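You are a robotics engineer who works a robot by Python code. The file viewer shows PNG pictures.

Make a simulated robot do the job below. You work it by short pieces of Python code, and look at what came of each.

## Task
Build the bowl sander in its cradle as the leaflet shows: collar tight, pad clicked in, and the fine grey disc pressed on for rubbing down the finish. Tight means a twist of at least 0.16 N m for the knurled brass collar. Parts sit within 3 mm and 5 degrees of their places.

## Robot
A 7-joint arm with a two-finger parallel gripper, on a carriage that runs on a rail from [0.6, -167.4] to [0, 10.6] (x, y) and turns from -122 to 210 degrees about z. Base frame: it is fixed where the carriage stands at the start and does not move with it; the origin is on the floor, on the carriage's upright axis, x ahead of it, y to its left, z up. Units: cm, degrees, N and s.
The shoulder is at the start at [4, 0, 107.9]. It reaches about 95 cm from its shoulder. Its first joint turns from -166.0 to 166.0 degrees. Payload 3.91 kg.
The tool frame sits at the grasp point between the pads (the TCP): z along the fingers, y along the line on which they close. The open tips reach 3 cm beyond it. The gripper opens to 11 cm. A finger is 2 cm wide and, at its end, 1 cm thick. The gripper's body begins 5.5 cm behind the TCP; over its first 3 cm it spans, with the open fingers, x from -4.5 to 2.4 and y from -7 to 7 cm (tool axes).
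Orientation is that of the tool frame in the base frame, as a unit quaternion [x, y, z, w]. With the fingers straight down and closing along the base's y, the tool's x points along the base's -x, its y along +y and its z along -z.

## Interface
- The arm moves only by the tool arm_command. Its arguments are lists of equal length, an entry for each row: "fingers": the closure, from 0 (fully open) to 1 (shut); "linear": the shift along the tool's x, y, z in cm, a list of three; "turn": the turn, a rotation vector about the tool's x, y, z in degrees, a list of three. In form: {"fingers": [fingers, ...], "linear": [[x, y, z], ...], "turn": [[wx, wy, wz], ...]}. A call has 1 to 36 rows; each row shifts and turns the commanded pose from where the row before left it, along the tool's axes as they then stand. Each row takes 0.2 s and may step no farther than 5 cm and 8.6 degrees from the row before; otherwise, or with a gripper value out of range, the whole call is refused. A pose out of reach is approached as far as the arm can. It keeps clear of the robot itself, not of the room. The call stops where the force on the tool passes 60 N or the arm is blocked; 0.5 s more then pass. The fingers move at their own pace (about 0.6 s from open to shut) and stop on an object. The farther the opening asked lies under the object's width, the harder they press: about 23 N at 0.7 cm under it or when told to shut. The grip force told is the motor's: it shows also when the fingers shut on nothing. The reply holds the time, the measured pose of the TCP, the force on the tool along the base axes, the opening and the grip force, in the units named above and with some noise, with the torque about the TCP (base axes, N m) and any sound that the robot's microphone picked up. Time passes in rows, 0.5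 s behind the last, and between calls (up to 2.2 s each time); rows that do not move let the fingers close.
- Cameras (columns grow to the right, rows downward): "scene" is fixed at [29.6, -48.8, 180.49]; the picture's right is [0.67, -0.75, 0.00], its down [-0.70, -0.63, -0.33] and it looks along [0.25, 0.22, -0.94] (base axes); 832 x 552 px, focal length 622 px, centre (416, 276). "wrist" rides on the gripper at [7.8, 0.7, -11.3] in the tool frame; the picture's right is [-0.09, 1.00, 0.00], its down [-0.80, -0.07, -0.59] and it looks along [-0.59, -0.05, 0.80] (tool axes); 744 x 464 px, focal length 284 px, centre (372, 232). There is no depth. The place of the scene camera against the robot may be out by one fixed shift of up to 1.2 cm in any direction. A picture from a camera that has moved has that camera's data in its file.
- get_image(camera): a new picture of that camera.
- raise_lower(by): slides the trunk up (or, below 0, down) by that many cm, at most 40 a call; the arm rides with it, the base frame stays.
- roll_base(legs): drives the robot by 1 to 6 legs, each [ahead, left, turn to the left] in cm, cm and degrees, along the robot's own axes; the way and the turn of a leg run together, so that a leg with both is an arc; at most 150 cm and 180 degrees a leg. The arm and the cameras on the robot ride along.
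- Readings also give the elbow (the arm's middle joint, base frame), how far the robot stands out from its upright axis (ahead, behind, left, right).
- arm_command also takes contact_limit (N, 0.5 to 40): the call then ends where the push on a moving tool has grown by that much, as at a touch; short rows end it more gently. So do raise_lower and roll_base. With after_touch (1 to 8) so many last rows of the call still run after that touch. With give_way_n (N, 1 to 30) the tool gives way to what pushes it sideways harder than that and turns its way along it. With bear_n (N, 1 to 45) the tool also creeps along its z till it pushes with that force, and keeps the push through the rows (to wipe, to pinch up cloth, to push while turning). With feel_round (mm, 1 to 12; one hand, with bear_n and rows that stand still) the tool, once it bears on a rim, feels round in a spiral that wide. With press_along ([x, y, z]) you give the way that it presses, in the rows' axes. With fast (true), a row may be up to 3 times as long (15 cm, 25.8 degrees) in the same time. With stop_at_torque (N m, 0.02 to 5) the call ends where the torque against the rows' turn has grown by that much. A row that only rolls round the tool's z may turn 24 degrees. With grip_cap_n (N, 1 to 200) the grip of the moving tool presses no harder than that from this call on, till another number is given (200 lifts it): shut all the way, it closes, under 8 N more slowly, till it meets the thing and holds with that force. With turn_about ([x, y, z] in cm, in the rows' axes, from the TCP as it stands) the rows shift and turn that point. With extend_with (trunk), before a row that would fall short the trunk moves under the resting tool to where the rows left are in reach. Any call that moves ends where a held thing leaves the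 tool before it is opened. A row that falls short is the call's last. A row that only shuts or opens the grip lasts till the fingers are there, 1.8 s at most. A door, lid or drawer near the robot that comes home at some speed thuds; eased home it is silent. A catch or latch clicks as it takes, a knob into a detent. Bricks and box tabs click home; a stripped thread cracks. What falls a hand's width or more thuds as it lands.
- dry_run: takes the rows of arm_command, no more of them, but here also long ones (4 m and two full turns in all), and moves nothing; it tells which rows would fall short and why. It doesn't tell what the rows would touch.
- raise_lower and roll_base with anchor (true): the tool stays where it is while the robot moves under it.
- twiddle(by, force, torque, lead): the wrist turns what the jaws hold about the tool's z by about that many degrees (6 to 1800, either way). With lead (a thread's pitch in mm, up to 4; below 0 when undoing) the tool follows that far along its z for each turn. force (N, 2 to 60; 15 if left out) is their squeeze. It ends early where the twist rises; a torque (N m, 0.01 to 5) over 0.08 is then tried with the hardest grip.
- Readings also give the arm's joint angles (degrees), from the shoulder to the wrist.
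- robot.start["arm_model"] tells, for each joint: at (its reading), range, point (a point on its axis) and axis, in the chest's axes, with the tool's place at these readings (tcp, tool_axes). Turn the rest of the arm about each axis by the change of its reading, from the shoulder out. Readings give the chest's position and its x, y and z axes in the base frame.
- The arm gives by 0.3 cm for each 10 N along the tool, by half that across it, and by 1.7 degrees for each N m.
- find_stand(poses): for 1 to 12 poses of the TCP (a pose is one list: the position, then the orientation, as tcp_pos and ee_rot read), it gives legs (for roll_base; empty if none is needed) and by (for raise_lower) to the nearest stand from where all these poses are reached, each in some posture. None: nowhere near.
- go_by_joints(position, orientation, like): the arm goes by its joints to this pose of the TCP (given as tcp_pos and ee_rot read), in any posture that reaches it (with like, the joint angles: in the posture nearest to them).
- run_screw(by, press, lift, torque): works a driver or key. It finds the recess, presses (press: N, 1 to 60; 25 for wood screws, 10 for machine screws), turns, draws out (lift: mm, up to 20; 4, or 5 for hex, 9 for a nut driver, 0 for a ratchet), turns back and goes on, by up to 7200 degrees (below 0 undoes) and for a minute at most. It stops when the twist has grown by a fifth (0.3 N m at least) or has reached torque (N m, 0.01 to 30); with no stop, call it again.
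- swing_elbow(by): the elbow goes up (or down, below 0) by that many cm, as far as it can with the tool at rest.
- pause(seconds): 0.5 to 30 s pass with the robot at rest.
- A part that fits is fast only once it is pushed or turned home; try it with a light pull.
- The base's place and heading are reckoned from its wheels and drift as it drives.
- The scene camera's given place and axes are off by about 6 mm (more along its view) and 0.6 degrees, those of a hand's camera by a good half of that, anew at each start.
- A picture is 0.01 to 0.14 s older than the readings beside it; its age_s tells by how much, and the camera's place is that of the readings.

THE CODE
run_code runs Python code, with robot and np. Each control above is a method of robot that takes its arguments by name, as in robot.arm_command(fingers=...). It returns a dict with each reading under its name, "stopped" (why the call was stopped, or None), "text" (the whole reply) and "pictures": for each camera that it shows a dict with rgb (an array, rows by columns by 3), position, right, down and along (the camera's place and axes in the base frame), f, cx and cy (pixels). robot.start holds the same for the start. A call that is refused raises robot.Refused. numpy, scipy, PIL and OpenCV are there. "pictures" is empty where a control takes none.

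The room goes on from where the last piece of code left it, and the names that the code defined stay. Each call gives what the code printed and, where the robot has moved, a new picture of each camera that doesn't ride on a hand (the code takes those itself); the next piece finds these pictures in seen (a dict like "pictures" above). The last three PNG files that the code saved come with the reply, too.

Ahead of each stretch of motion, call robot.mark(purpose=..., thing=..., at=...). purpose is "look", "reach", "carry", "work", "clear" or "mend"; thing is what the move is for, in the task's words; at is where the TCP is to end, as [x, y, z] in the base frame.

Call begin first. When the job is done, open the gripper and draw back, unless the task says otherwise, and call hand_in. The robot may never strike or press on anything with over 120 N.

Request:
begin()

```text
The code runs in /workdir/runs/start0.
clock: 0.0
tcp_pos: [27.6, -38.12, 114.86]
ee_rot: [0.0, 1.0, 0.0, 0.0]
contact_force: [0.3, 0.3, 0.3]
wrist_torque: [-0.01, 0.0, -0.03]
grip_width: 11.01
grip_force: 0.0
joint angles: [28.4, 10.9, -34.0, 101.9, 6.5, 69.2, -64.2]
elbow: [12.14, -6.86, 144.44]
trunk travel left (down, up): [-52.4, 6.6]
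robot x, y, heading: [-0.07, 0.02, 0.0]
stands out: [32.9, 20.9, 31.6, 188.4]
chest position: [0.02, -0.09, 107.86]
chest axes: [[1.0, 0.0, 0.0], [0.0, 1.0, 0.0], [0.0, 0.0, 1.0]]
at 0 s; pictures: scene
```

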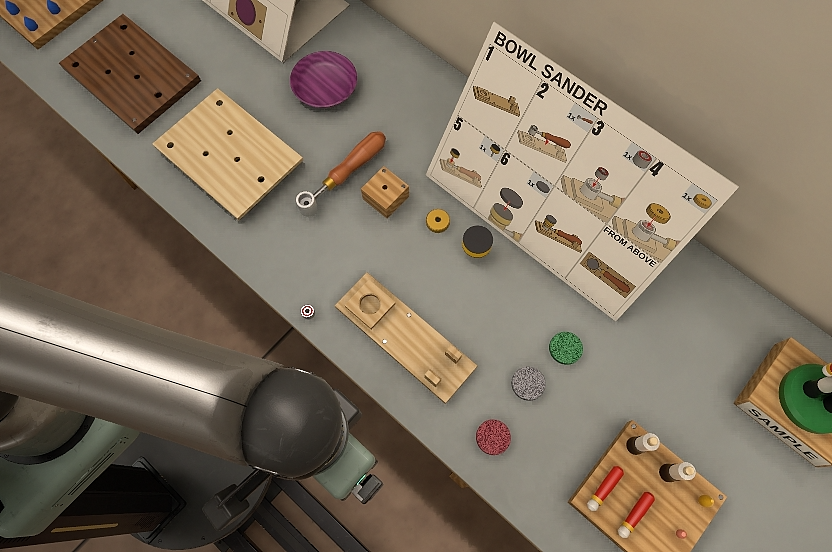

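```python
from PIL import Image
import cv2
print(robot.start.keys())
print(robot.start['arm_model'])
s=robot.get_image(camera='scene')
print(s.keys())
P=s['pictures']['scene']
print({k:v for k,v in P.items() if k!='rgb'})
S0=P
im=Image.fromarray(P['rgb'])
im.crop((410,10,750,330)).resize((1360,1280),Image.LANCZOS).save('leaf.png')
im.crop((270,110,610,470)).resize((1360,1440),Image.LANCZOS).save('parts.png')
w=robot.get_image(camera='wrist')
W0=w['pictures']['wrist']
print({k:v for k,v in W0.items() if k!='rgb'})
Image.fromarray(W0['rgb']).resize((1488,928),Image.LANCZOS).save('w.png')
```

```text
dict_keys(['stopped', 'text', 'clock', 'tcp_pos', 'ee_rot', 'contact_force', 'wrist_torque', 'grip_width', 'grip_force', 'joint angles', 'elbow', 'trunk travel left (down, up)', 'robot x, y, heading', 'stands out', 'chest position', 'chest axes', 'pictures', 'arm_model'])
{'at': [28.36, 10.91, -33.96, 101.88, 6.49, 69.15, -64.16], 'range': [[-164.0, 164.0], [-84.0, 118.0], [-147.0, 147.0], [2.0, 147.0], [-164.0, 164.0], [-115.0, 115.0], [-172.0, 172.0]], 'point': [[4.0, 0.0, -16.0], [4.0, 0.0, 0.0], [5.9, -1.02, 11.19], [12.03, -6.74, 36.72], [17.69, -17.44, 36.13], [27.67, -38.03, 27.42], [27.67, -38.03, 20.42]], 'axis': [[0.0, 0.0, -1.0], [0.475, 0.88, 0.0], [0.1665, -0.0899, 0.9819], [0.8767, 0.4693, -0.1057], [0.4074, -0.8411, -0.3558], [0.9, 0.4359, 0.0], [0.0001, -0.0002, -1.0]], 'slides': [False, False, False, False, False, False, False], 'tcp': [27.67, -38.04, 6.92], 'tool_axes': [[-1.0, 0.0, -0.0001], [0.0, 1.0, -0.0002], [0.0001, -0.0002, -1.0]]}
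dict_keys(['stopped', 'text', 'taken', 'pictures'])
{'position': array([ 29.6 , -48.8 , 180.49]), 'right': array([ 0.6659, -0.746 ,  0.    ]), 'down': array([-0.7036, -0.628 , -0.3326]), 'along': array([ 0.2481,  0.2215, -0.9431]), 'f': 622.0, 'cx': 416.0, 'cy': 276.0, 'age_s': 0.035}
{'position': array([ 19.96, -37.36, 126.13]), 'right': array([0.0882, 0.9961, 0.0013]), 'down': array([ 0.8009, -0.0716,  0.5945]), 'along': array([ 0.5922, -0.0513, -0.8042]), 'f': 283.7, 'cx': 372.0, 'cy': 232.0, 'age_s': 0.051}
at 0 s; pictures: leaf.png, parts.png, w.png
```

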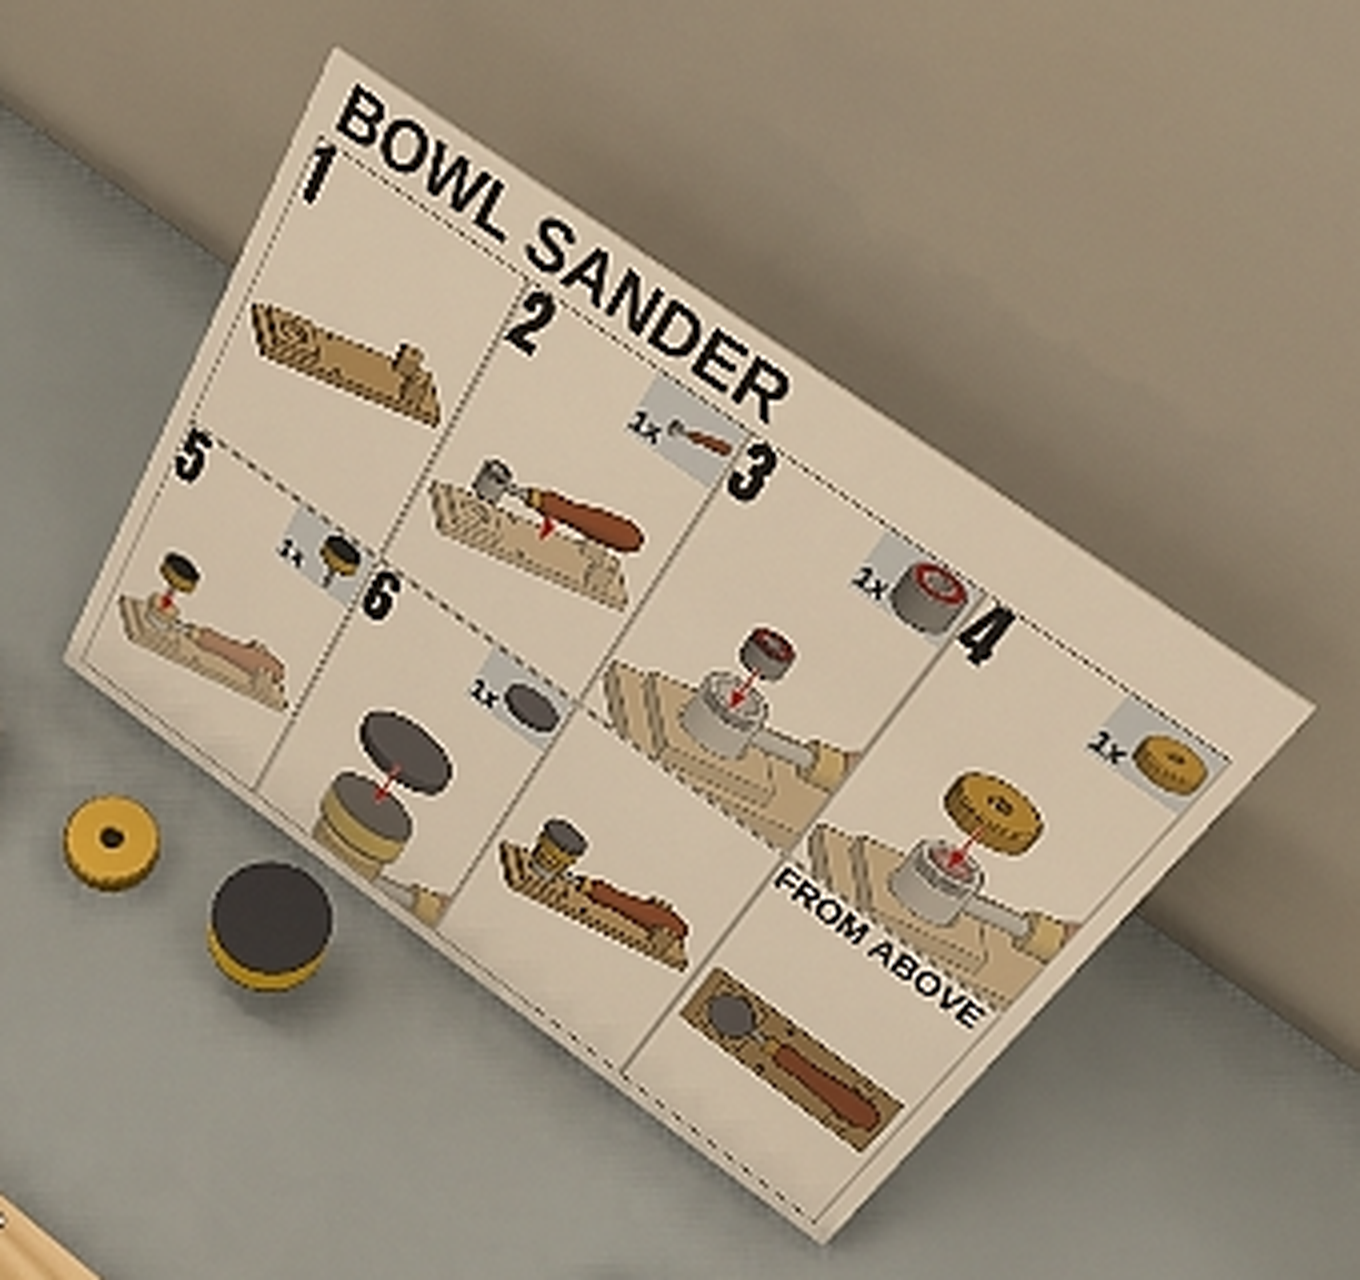

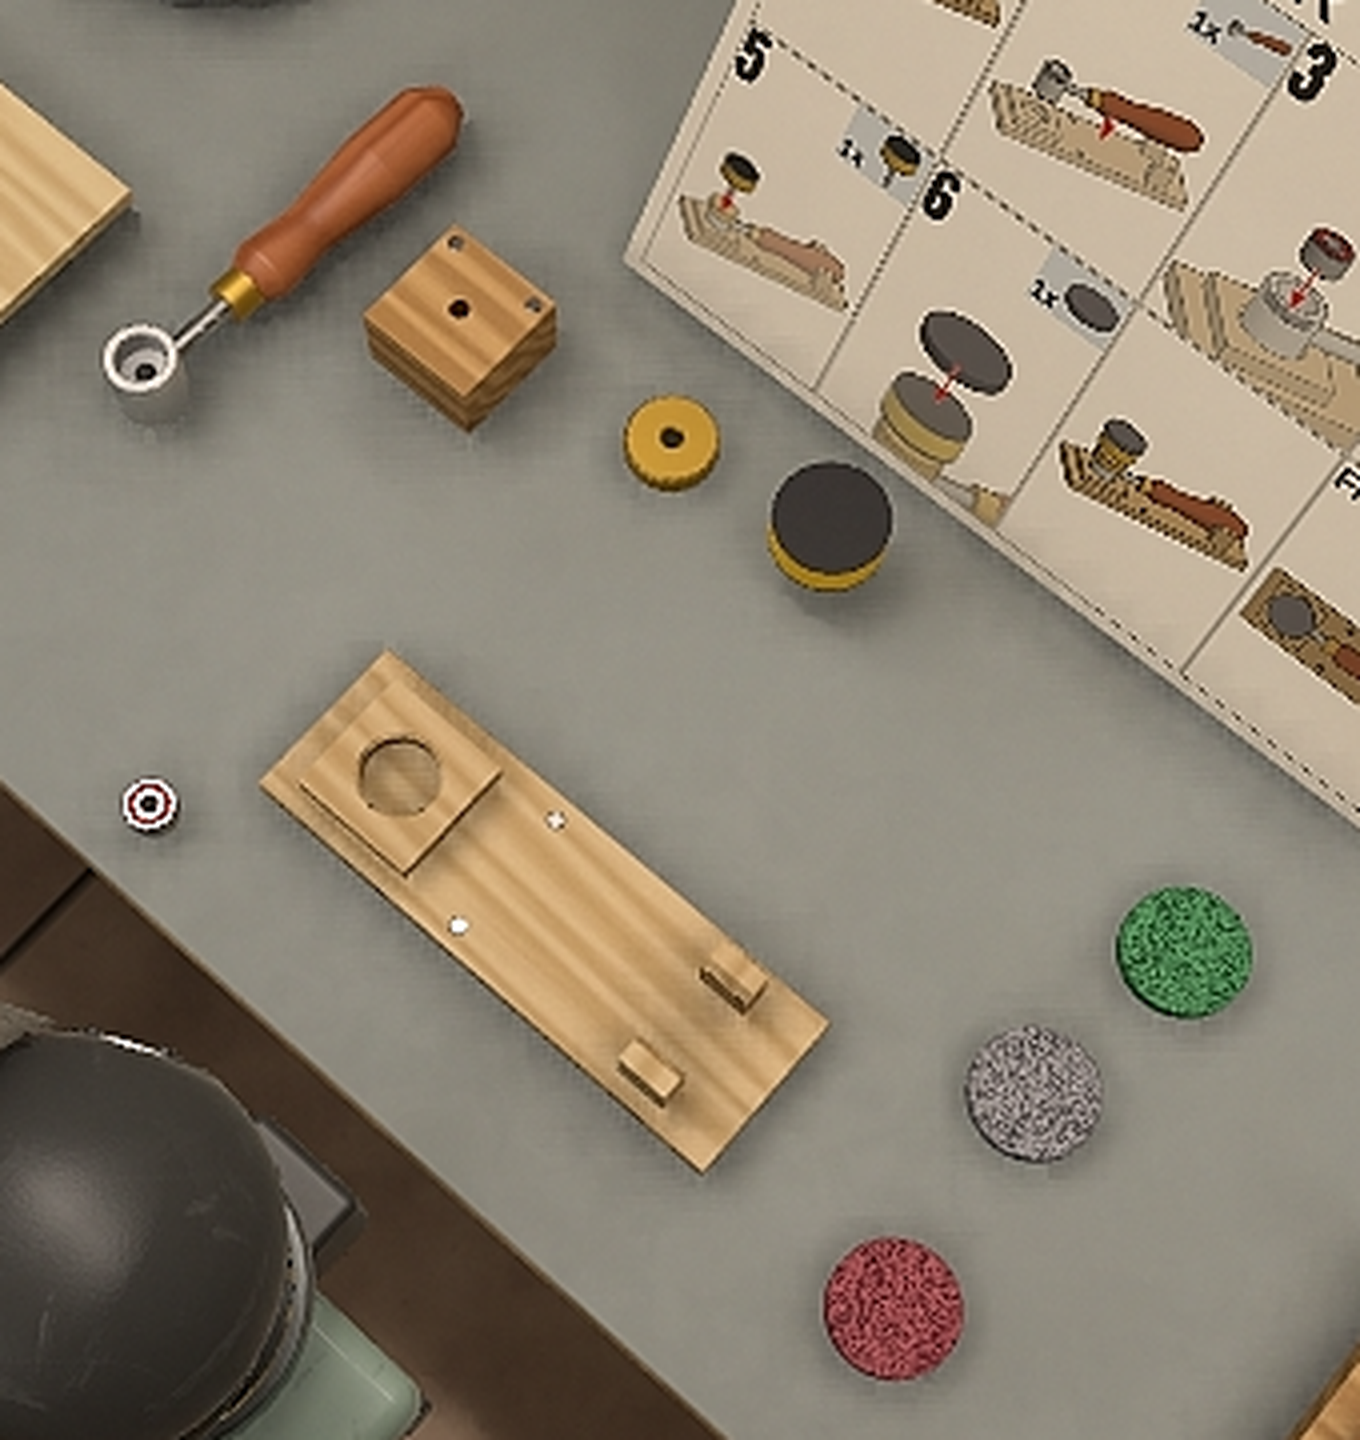

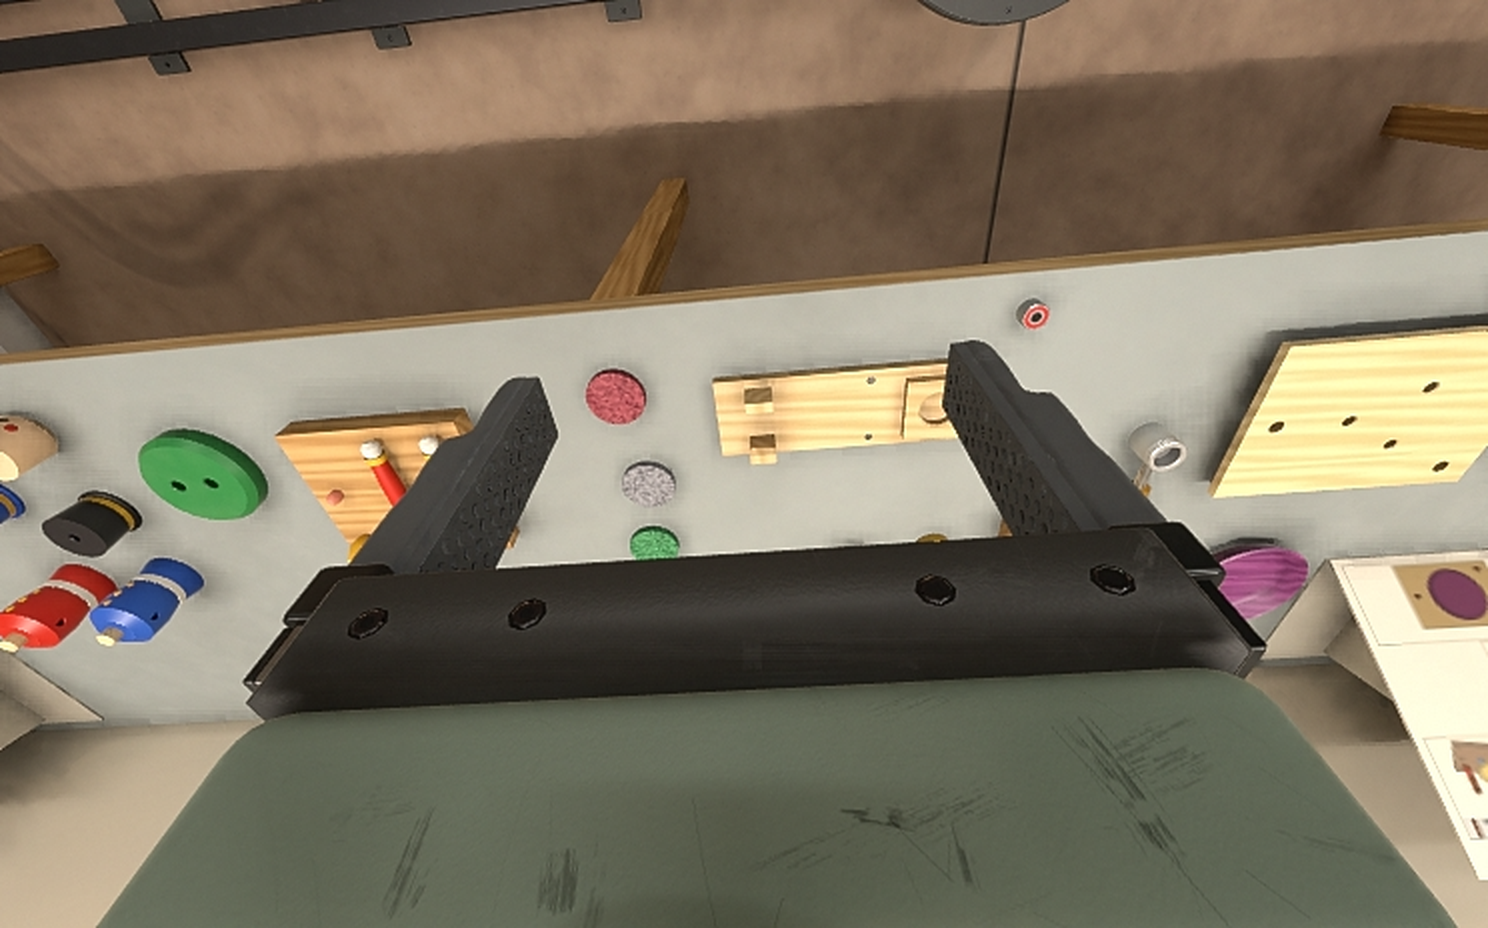

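```python
from scipy.spatial.transform import Rotation as R
np.set_printoptions(precision=3,suppress=True)
def grab(cam,n=6):
    acc=[];P=None
    for i in range(n):
        P=robot.get_image(camera=cam)['pictures'][cam]; acc.append(P['rgb'].astype(float))
    P=dict(P); P['rgb']=np.clip(np.mean(acc,0),0,255).astype(np.uint8); return P
def ray(P,u,v):
    d=np.array(P['along'])+np.array(P['right'])*(u-P['cx'])/P['f']+np.array(P['down'])*(v-P['cy'])/P['f']
    return np.array(P['position']),d/np.linalg.norm(d)
def onz(P,u,v,z):
    o,d=ray(P,u,v); return o+d*(z-o[2])/d[2]
def proj(P,X):
    q=np.array(X)-P['position']; a=q@P['along']
    return np.stack([P['cx']+P['f']*(q@P['right'])/a,P['cy']+P['f']*(q@P['down'])/a],-1)
def tri(*obs):
    A=np.zeros((3,3));b=np.zeros(3)
    for P,u,v in obs:
        o,d=ray(P,u,v);M=np.eye(3)-np.outer(d,d);A+=M;b+=M@o
    X=np.linalg.solve(A,b)
    return X,[ (proj(P,X)-[u,v]).round(1) for P,u,v in obs]
def crop(P,box,k,name,grid=10):
    x0,y0,x1,y1=box
    a=np.array(Image.fromarray(P['rgb']).crop(box).resize(((x1-x0)*k,(y1-y0)*k),Image.BICUBIC))
    if grid:
        for x in range((x0//grid+1)*grid,x1,grid):
            X=int((x-x0+0.5)*k); cv2.line(a,(X,0),(X,8),(255,255,0),1); cv2.putText(a,str(x),(X-12,20),0,0.4,(0,255,255),1)
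        for y in range((y0//grid+1)*grid,y1,grid):
            Y=int((y-y0+0.5)*k); cv2.line(a,(0,Y),(8,Y),(255,255,0),1); cv2.putText(a,str(y),(10,Y+4),0,0.4,(0,255,255),1)
    if name: Image.fromarray(a).save(name)
    return a
S0=grab('scene',10);W0=grab('wrist',10)
crop(S0,(410,190,510,280),12,'a.png')
crop(S0,(285,120,415,230),10,'b.png')
crop(S0,(290,262,490,412),7,'c.png')
print(robot.get_image(camera='wrist')['text'])
```

```text
taken
at 0 s; pictures: a.png, b.png, c.png
```

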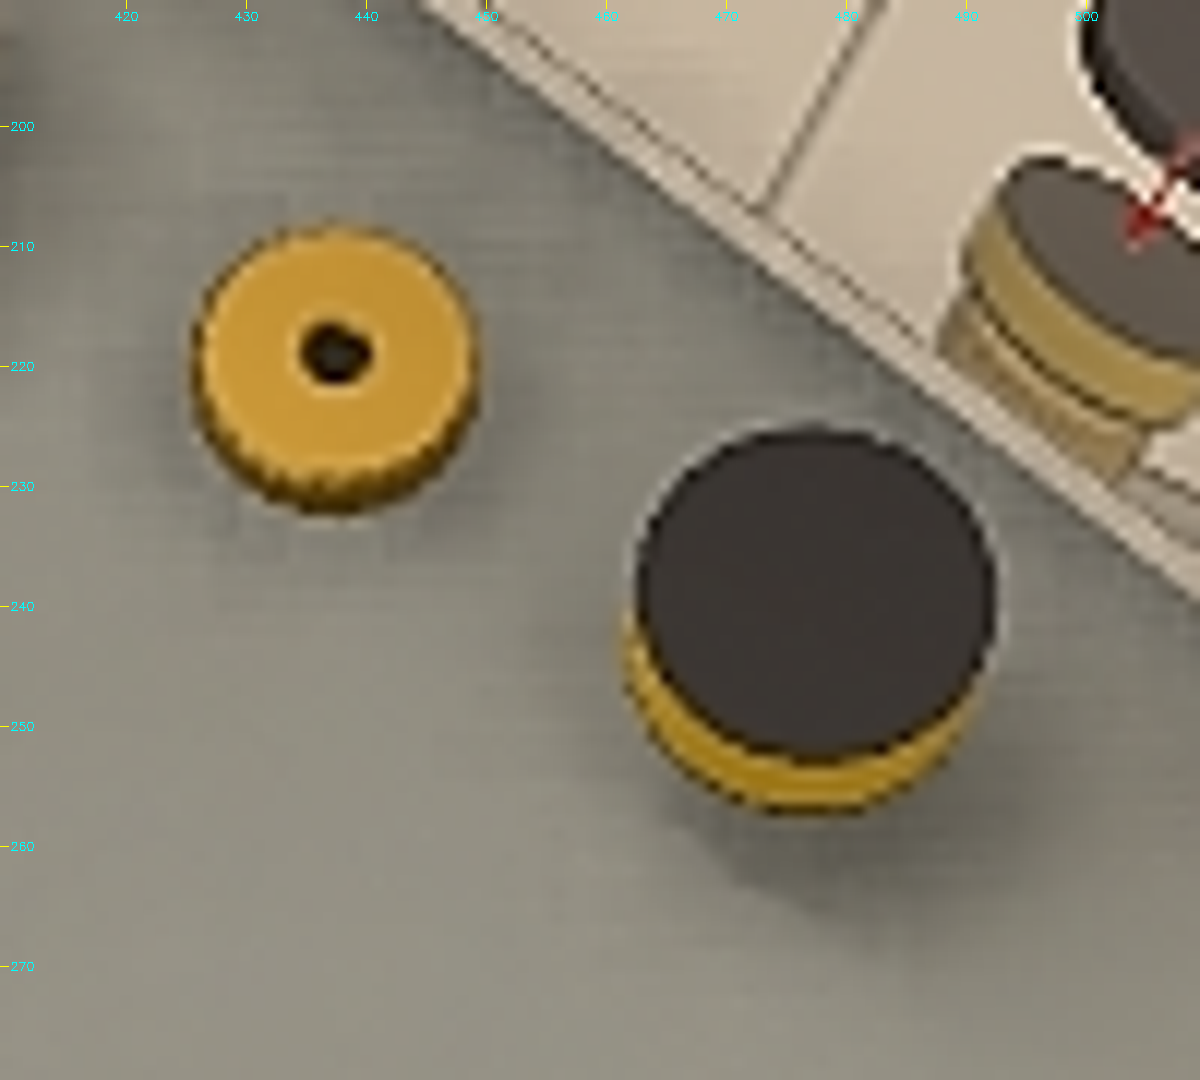

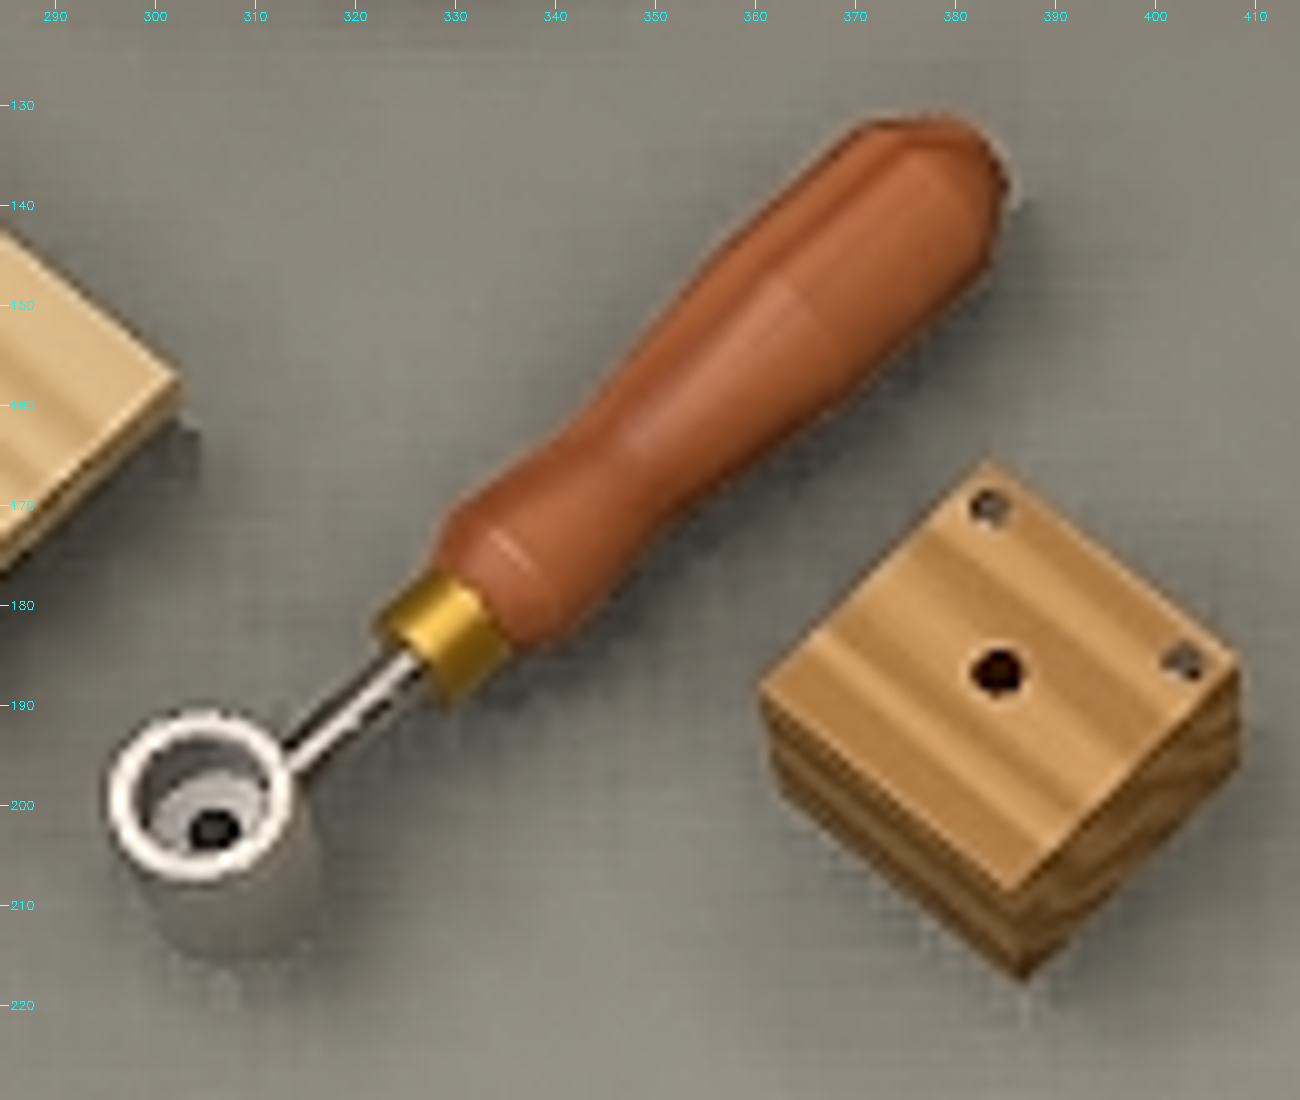

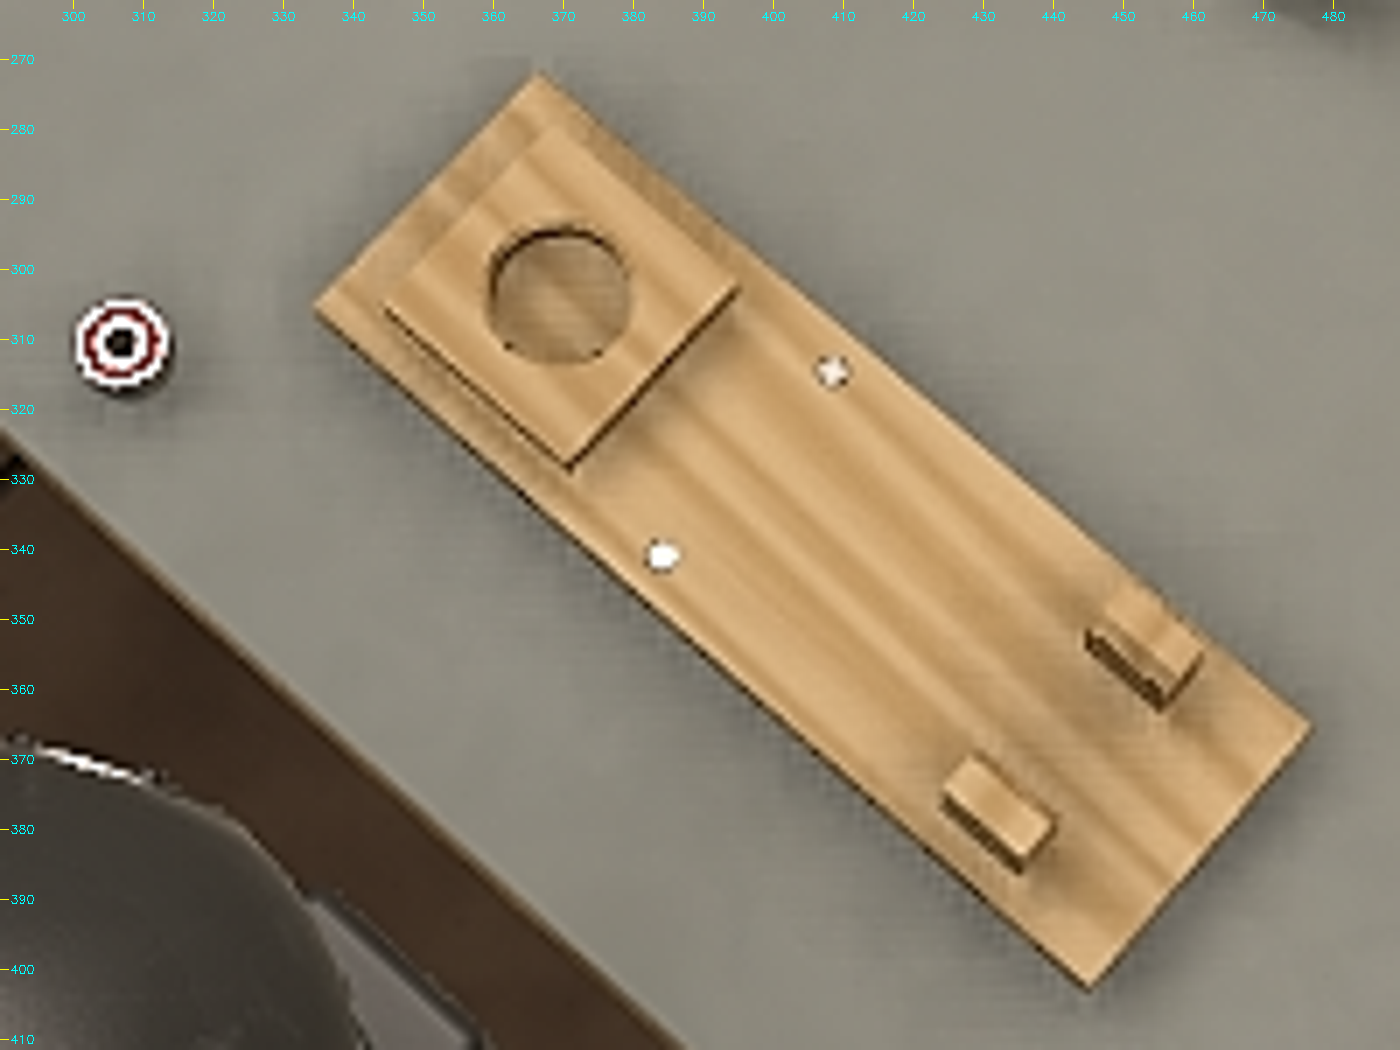

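```python
crop(W0,(280,130,540,290),6,'a.png')
crop(W0,(480,130,640,290),8,'b.png')
# rectify leaflet
src=np.float32([[493.5,22],[738.5,187],[616,321],[426,175.5]])
dst=np.float32([[0,0],[1600,0],[1600,1130],[0,1130]])
H=cv2.getPerspectiveTransform(src,dst)
Image.fromarray(cv2.warpPerspective(S0['rgb'],H,(1600,1130),flags=cv2.INTER_CUBIC)).save('c.png')
```

```text
at 0 s; pictures: a.png, b.png, c.png
```

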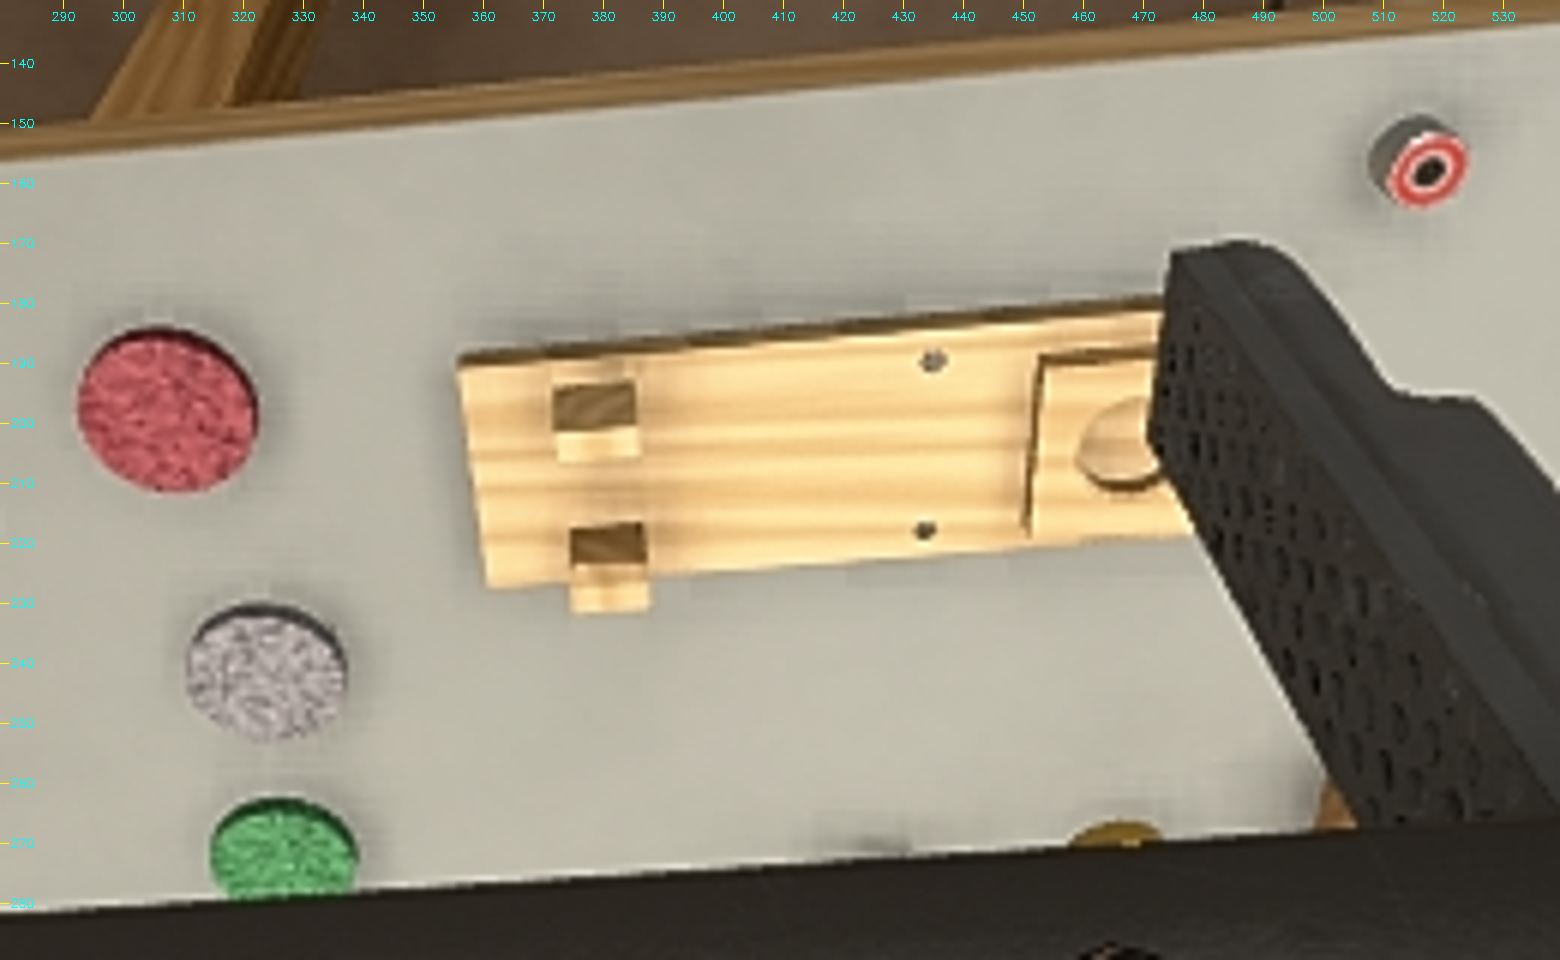

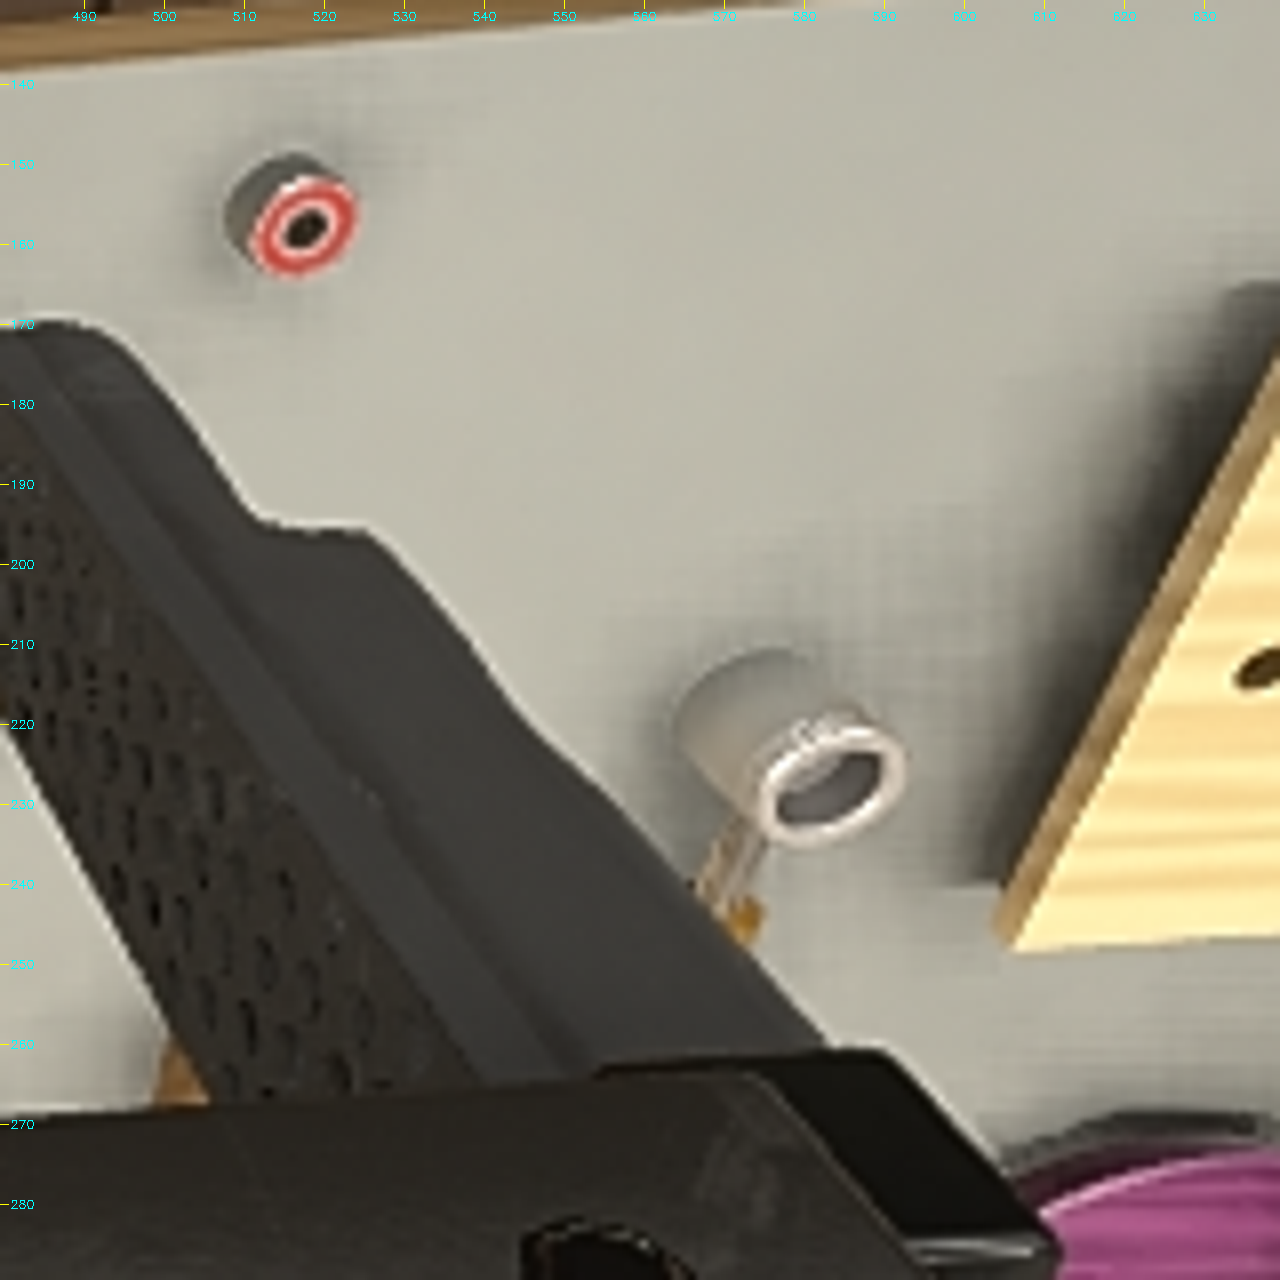

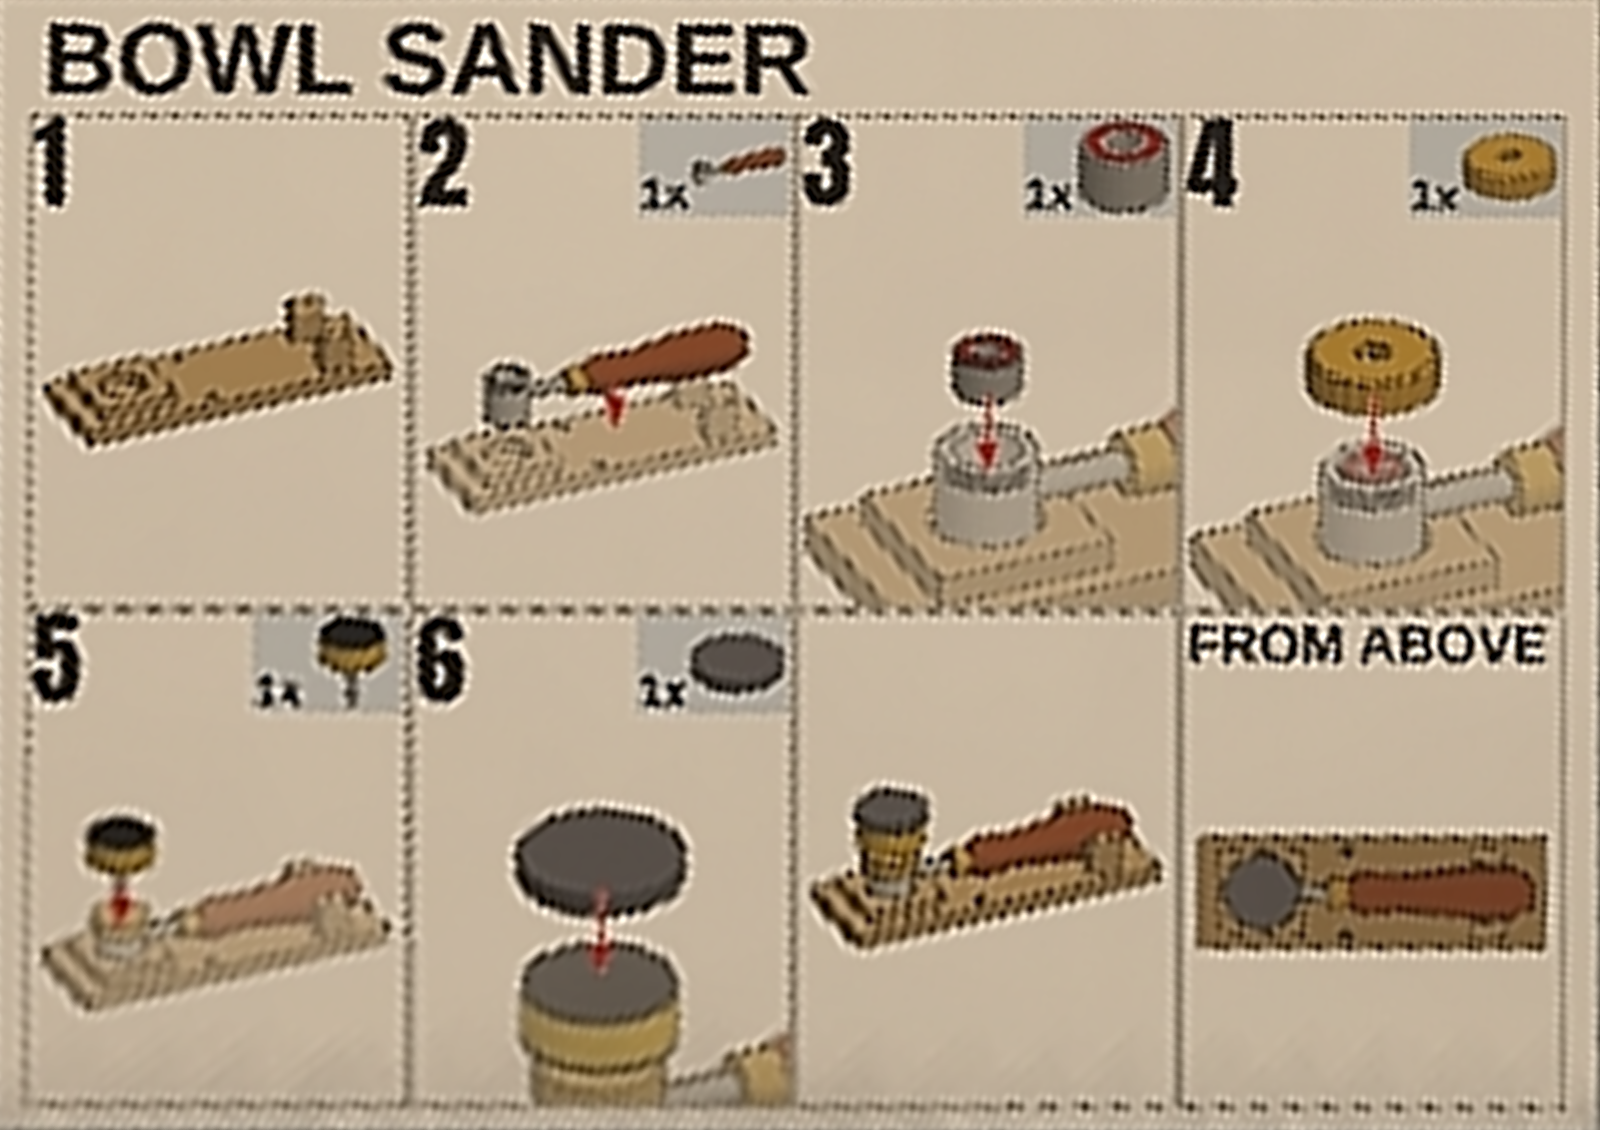

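```python
pts={'bearing':((306.9,310.5),(517.6,158.1)),
'screw1':((384.1,341),(434.9,189.6)),
'screw2':((408.5,314.5),(433.7,217.8)),
'cornerA':((444.8,403),(356,190.6)),
'cornerB':((477,365.3),(360.7,227.5)),
'head':((304.5,199.1),(583.3,227.5)),
'red':((493.2,436.3),(307,198.8)),
'grey':((528.3,382.3),(323.7,242.5)),
'green':((565.8,347),(326.6,273.8)),
'blockc':((370.8,327.8),(453,190)),
'board':((302.5,157.2),(605.7,248.5)),
}
for k,(a,b) in pts.items():
    print(k,*tri((S0,*a),(W0,*b)))
```

```text
bearing [ 38.709 -16.811  84.422] [array([-1.7, -0.6]), array([-2. ,  0.7])]
screw1 [ 43.577 -29.091  83.211] [array([-1.8, -1.6]), array([-2.3, -0. ])]
screw2 [ 49.504 -29.007  82.946] [array([-1.8, -1.6]), array([-2.2, -0.1])]
cornerA [ 42.968 -42.615  82.116] [array([-1.4, -3. ]), array([-2.8, -1. ])]
cornerB [ 50.802 -42.612  82.301] [array([-1.4, -2.5]), array([-2.2, -0.7])]
head [52.194 -3.08  85.614] [array([-1.2, -0.3]), array([-1.4,  0.4])]
red [ 44.26  -51.626  81.251] [array([-0.8, -2.8]), array([-2.2, -1.1])]
grey [ 54.35  -50.464  81.512] [array([-1.1, -2.4]), array([-1.9, -0.8])]
green [ 62.795 -51.417  81.8  ] [array([-1.3, -2.4]), array([-1.8, -0.6])]
blockc [ 43.628 -26.173  83.803] [array([-1.8, -1.4]), array([-2.3,  0.1])]
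board [57.726  3.001 85.396] [array([-1. , -0.2]), array([-1.2,  0.3])]
at 0 s; pictures: none, as the robot has not moved
```

```python
for i in range(4):
    r=robot.get_image(camera='wrist'); P=r['pictures']['wrist']; print(P['position'],P['right'],P['down'],P['along'],r['taken'])
Rt=R.from_quat([0,1,0,0]); t=np.array([27.6,-38.12,114.86])
a=crop(W0,(230,150,530,300),5,None)
for y in (-5.5,5.5):
    for x in (-1,1):
        for z in (3,0,-3):
            uv=proj(W0,t+Rt.apply([x,y,z])); print(x,y,z,uv)
            cv2.circle(a,(int((uv[0]-230+.5)*5),int((uv[1]-150+.5)*5)),3,(255,0,0),-1)
Image.fromarray(a).save('a.png')
for n,uv,z in [('head',(304.5,199.1),85.6),('ferr0',(325.7,186),84),('ferr1',(332,180.5),84),('bulge',(336,176.5),84),('waist',(346.5,166.5),84),('max',(363,151.5),84),('max2',(377,139),84),('end',(382,134.5),84),('collar',(437.5,219),83.5),('pad',(477.6,239),88),('block',(384.2,186.7),86),('sock',(369.5,303.8),83.8),('leafL',(426,175.5),82),('leafR',(616,321),82)]:
    print(n,onz(S0,*uv,z))
```

```text
[ 19.96 -37.36 126.13] [0.088 0.996 0.001] [ 0.801 -0.072  0.595] [ 0.592 -0.051 -0.804] 
[ 19.96 -37.36 126.13] [0.088 0.996 0.001] [ 0.801 -0.072  0.595] [ 0.592 -0.051 -0.804] 
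[ 19.96 -37.36 126.13] [0.088 0.996 0.001] [ 0.801 -0.072  0.595] [ 0.592 -0.051 -0.804] 
[ 19.96 -37.36 126.13] [0.088 0.996 0.001] [ 0.801 -0.072  0.595] [ 0.592 -0.051 -0.804] 
-1 -5.5 3 [279.879 213.289]
-1 -5.5 0 [264.629 245.068]
-1 -5.5 -3 [243.291 289.533]
1 -5.5 3 [269.761 182.989]
1 -5.5 0 [251.321 212.106]
1 -5.5 -3 [224.721 254.107]
-1 5.5 3 [466.831 198.976]
-1 5.5 0 [483.326 229.565]
-1 5.5 -3 [506.729 272.961]
1 5.5 3 [470.937 166.431]
1 5.5 0 [489.742 193.704]
1 5.5 -3 [517.321 233.703]
head [52.294 -3.261 85.6  ]
ferr0 [56.902 -3.446 84.   ]
ferr1 [58.394 -3.513 84.   ]
bulge [59.419 -3.487 84.   ]
waist [62.059 -3.485 84.   ]
max [66.168 -3.582 84.   ]
max2 [69.681 -3.697 84.   ]
end [70.953 -3.734 84.   ]
collar [ 65.266 -21.884  83.5  ]
pad [ 65.251 -30.271  88.   ]
block [ 62.851 -11.884  86.   ]
sock [ 46.443 -23.647  83.8  ]
leafL [ 70.851 -14.362  82.   ]
leafR [ 71.486 -55.298  82.   ]
at 0 s; pictures: a.png
```

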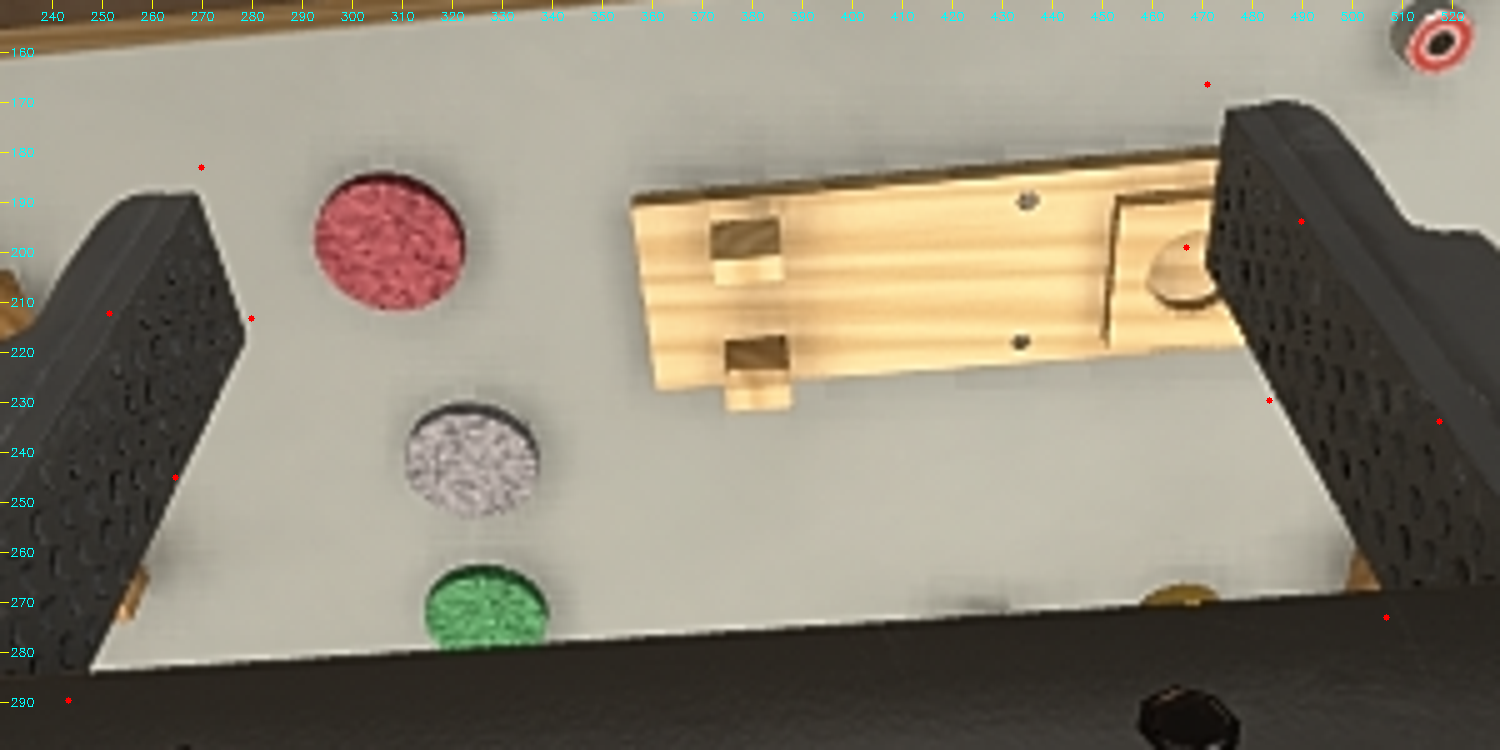

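```python
from scipy.spatial.transform import Slerp
R0=R.from_quat([0,1,0,0])
def Ryaw(y): return R.from_euler('z',y,degrees=True)*R0
class St: pass
st=St(); st.p=np.array([27.67,-38.08,114.82]); st.R=R0; st.f=0.0; st.last=robot.start
LOG=[]
def clos(w): return float(np.clip(1-w/11.0,0,1))
def rows_to(poses,fs):
    p,Rr=st.p.copy(),st.R; L=[];T=[]
    for q,Rq in poses:
        L.append(Rr.inv().apply(q-p).tolist()); T.append((Rr.inv()*Rq).as_rotvec(degrees=True).tolist()); p,Rr=q,Rq
    return dict(fingers=[float(f) for f in fs],linear=L,turn=T)
def plan(way,Rend=None,f=None,v=3.5,w=7.0,rot_span=(0,1),blend=2.5,nmin=2):
    pts=[st.p.copy()]+[np.array(x,float) for x in way]
    # dense path with rounded corners
    D=[pts[0]]
    for i in range(1,len(pts)-1):
        a,b,c=pts[i-1],pts[i],pts[i+1]
        r1=min(blend,np.linalg.norm(b-a)*0.5); r2=min(blend*2,np.linalg.norm(c-b)*0.5)
        s=b+(a-b)/np.linalg.norm(a-b)*r1; e=b+(c-b)/np.linalg.norm(c-b)*r2
        for t in np.linspace(0,1,12): D.append((1-t)**2*s+2*t*(1-t)*b+t*t*e)
    D.append(pts[-1]); D=np.array(D); s=np.r_[0,np.cumsum(np.linalg.norm(np.diff(D,axis=0),axis=1)+1e-9)]
    Rend=st.R if Rend is None else Rend
    rv=(st.R.inv()*Rend).as_rotvec(); ang=np.degrees(np.linalg.norm(rv))
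    n=int(max(nmin,np.ceil(1.34*s[-1]/v),np.ceil(1.34*ang/w/(rot_span[1]-rot_span[0]))))
    t=np.arange(1,n+1)/n; a=0.25
    u=np.where(t<a,t*t/(2*a*(1-a)),np.where(t>1-a,1-(1-t)**2/(2*a*(1-a)),(t-a/2)/(1-a)))
    poses=[(np.array([np.interp(x*s[-1],s,D[:,k]) for k in range(3)]),st.R*R.from_rotvec(rv*np.clip((x-rot_span[0])/(rot_span[1]-rot_span[0]),0,1))) for x in u]
    f=st.f if f is None else f
    return poses,[f]*n
def show(r):
    print('stopped:',r['stopped']); print(r['text'])
def brief(r):
    e=(R.from_quat(r['ee_rot'])*R0.inv()).as_euler('zyx',degrees=True)
    skip=('elbow','trunk travel','robot x','stands out','chest axes','ee_rot')
    print(' | '.join(l for l in r['text'].split('\n') if not l.startswith(skip)),'| ypr',e.round(2),'| cmd',st.p.round(2))
def run(poses,fs,hold=0,**kw):
    poses=list(poses)+[poses[-1]]*hold; fs=list(fs)+[fs[-1]]*hold
    r=robot.arm_command(**rows_to(poses,fs),**kw)
    st.f=fs[-1]; st.last=r
    if r['stopped'] or 'bear_n' in kw or 'give_way_n' in kw:
        st.p=np.array(r['tcp_pos'],float); st.R=R.from_quat(r['ee_rot'])
    else: st.p,st.R=poses[-1][0].copy(),poses[-1][1]
    LOG.append(r); brief(r); return r
def go(way,Rend=None,f=None,v=3.5,w=7.0,rot_span=(0,1),blend=2.5,hold=0,**kw):
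    return run(*plan(way,Rend,f,v,w,rot_span,blend),hold=hold,**kw)
V={}
def snap(name,n=6):
    P=grab('wrist',n); P['cmd_p']=st.p.copy(); P['cmd_R']=st.R; P['r']=st.last; V[name]=P
    Image.fromarray(P['rgb']).resize((1488,928),Image.BICUBIC).save('w.png'); return P
W0.update(cmd_p=st.p.copy(),cmd_R=R0,r=robot.start); V['w0']=W0
robot.mark(purpose='reach',thing='sander handle',at=[57.3,-3.4,85.6])
r=go([[46,-17.5,104.5]],f=0.0)
P=snap('w1'); print(P['position'],P['along'],P['right'])
```

```text
clock: 2.9 | tcp_pos: [46.1, -17.36, 104.39] | contact_force: [0.2, -0.9, 0.3] | wrist_torque: [-0.01, 0.01, 0.02] | grip_width: 11.01 | grip_force: 0.0 | joint angles: [5.5, 17.4, -20.1, 110.1, 7.3, 53.7, -29.0] | joints allow a turn about the tool's z of: [250.0, -150.0] | chest position: [0.03, -0.09, 107.86] | ypr [ 0.  0. -0.] | cmd [ 46.  -17.5 104.5]
[ 38.42 -16.84 115.52] [ 0.591 -0.05  -0.805] [0.087 0.996 0.002]
at 3 s; pictures: scene, w.png
```

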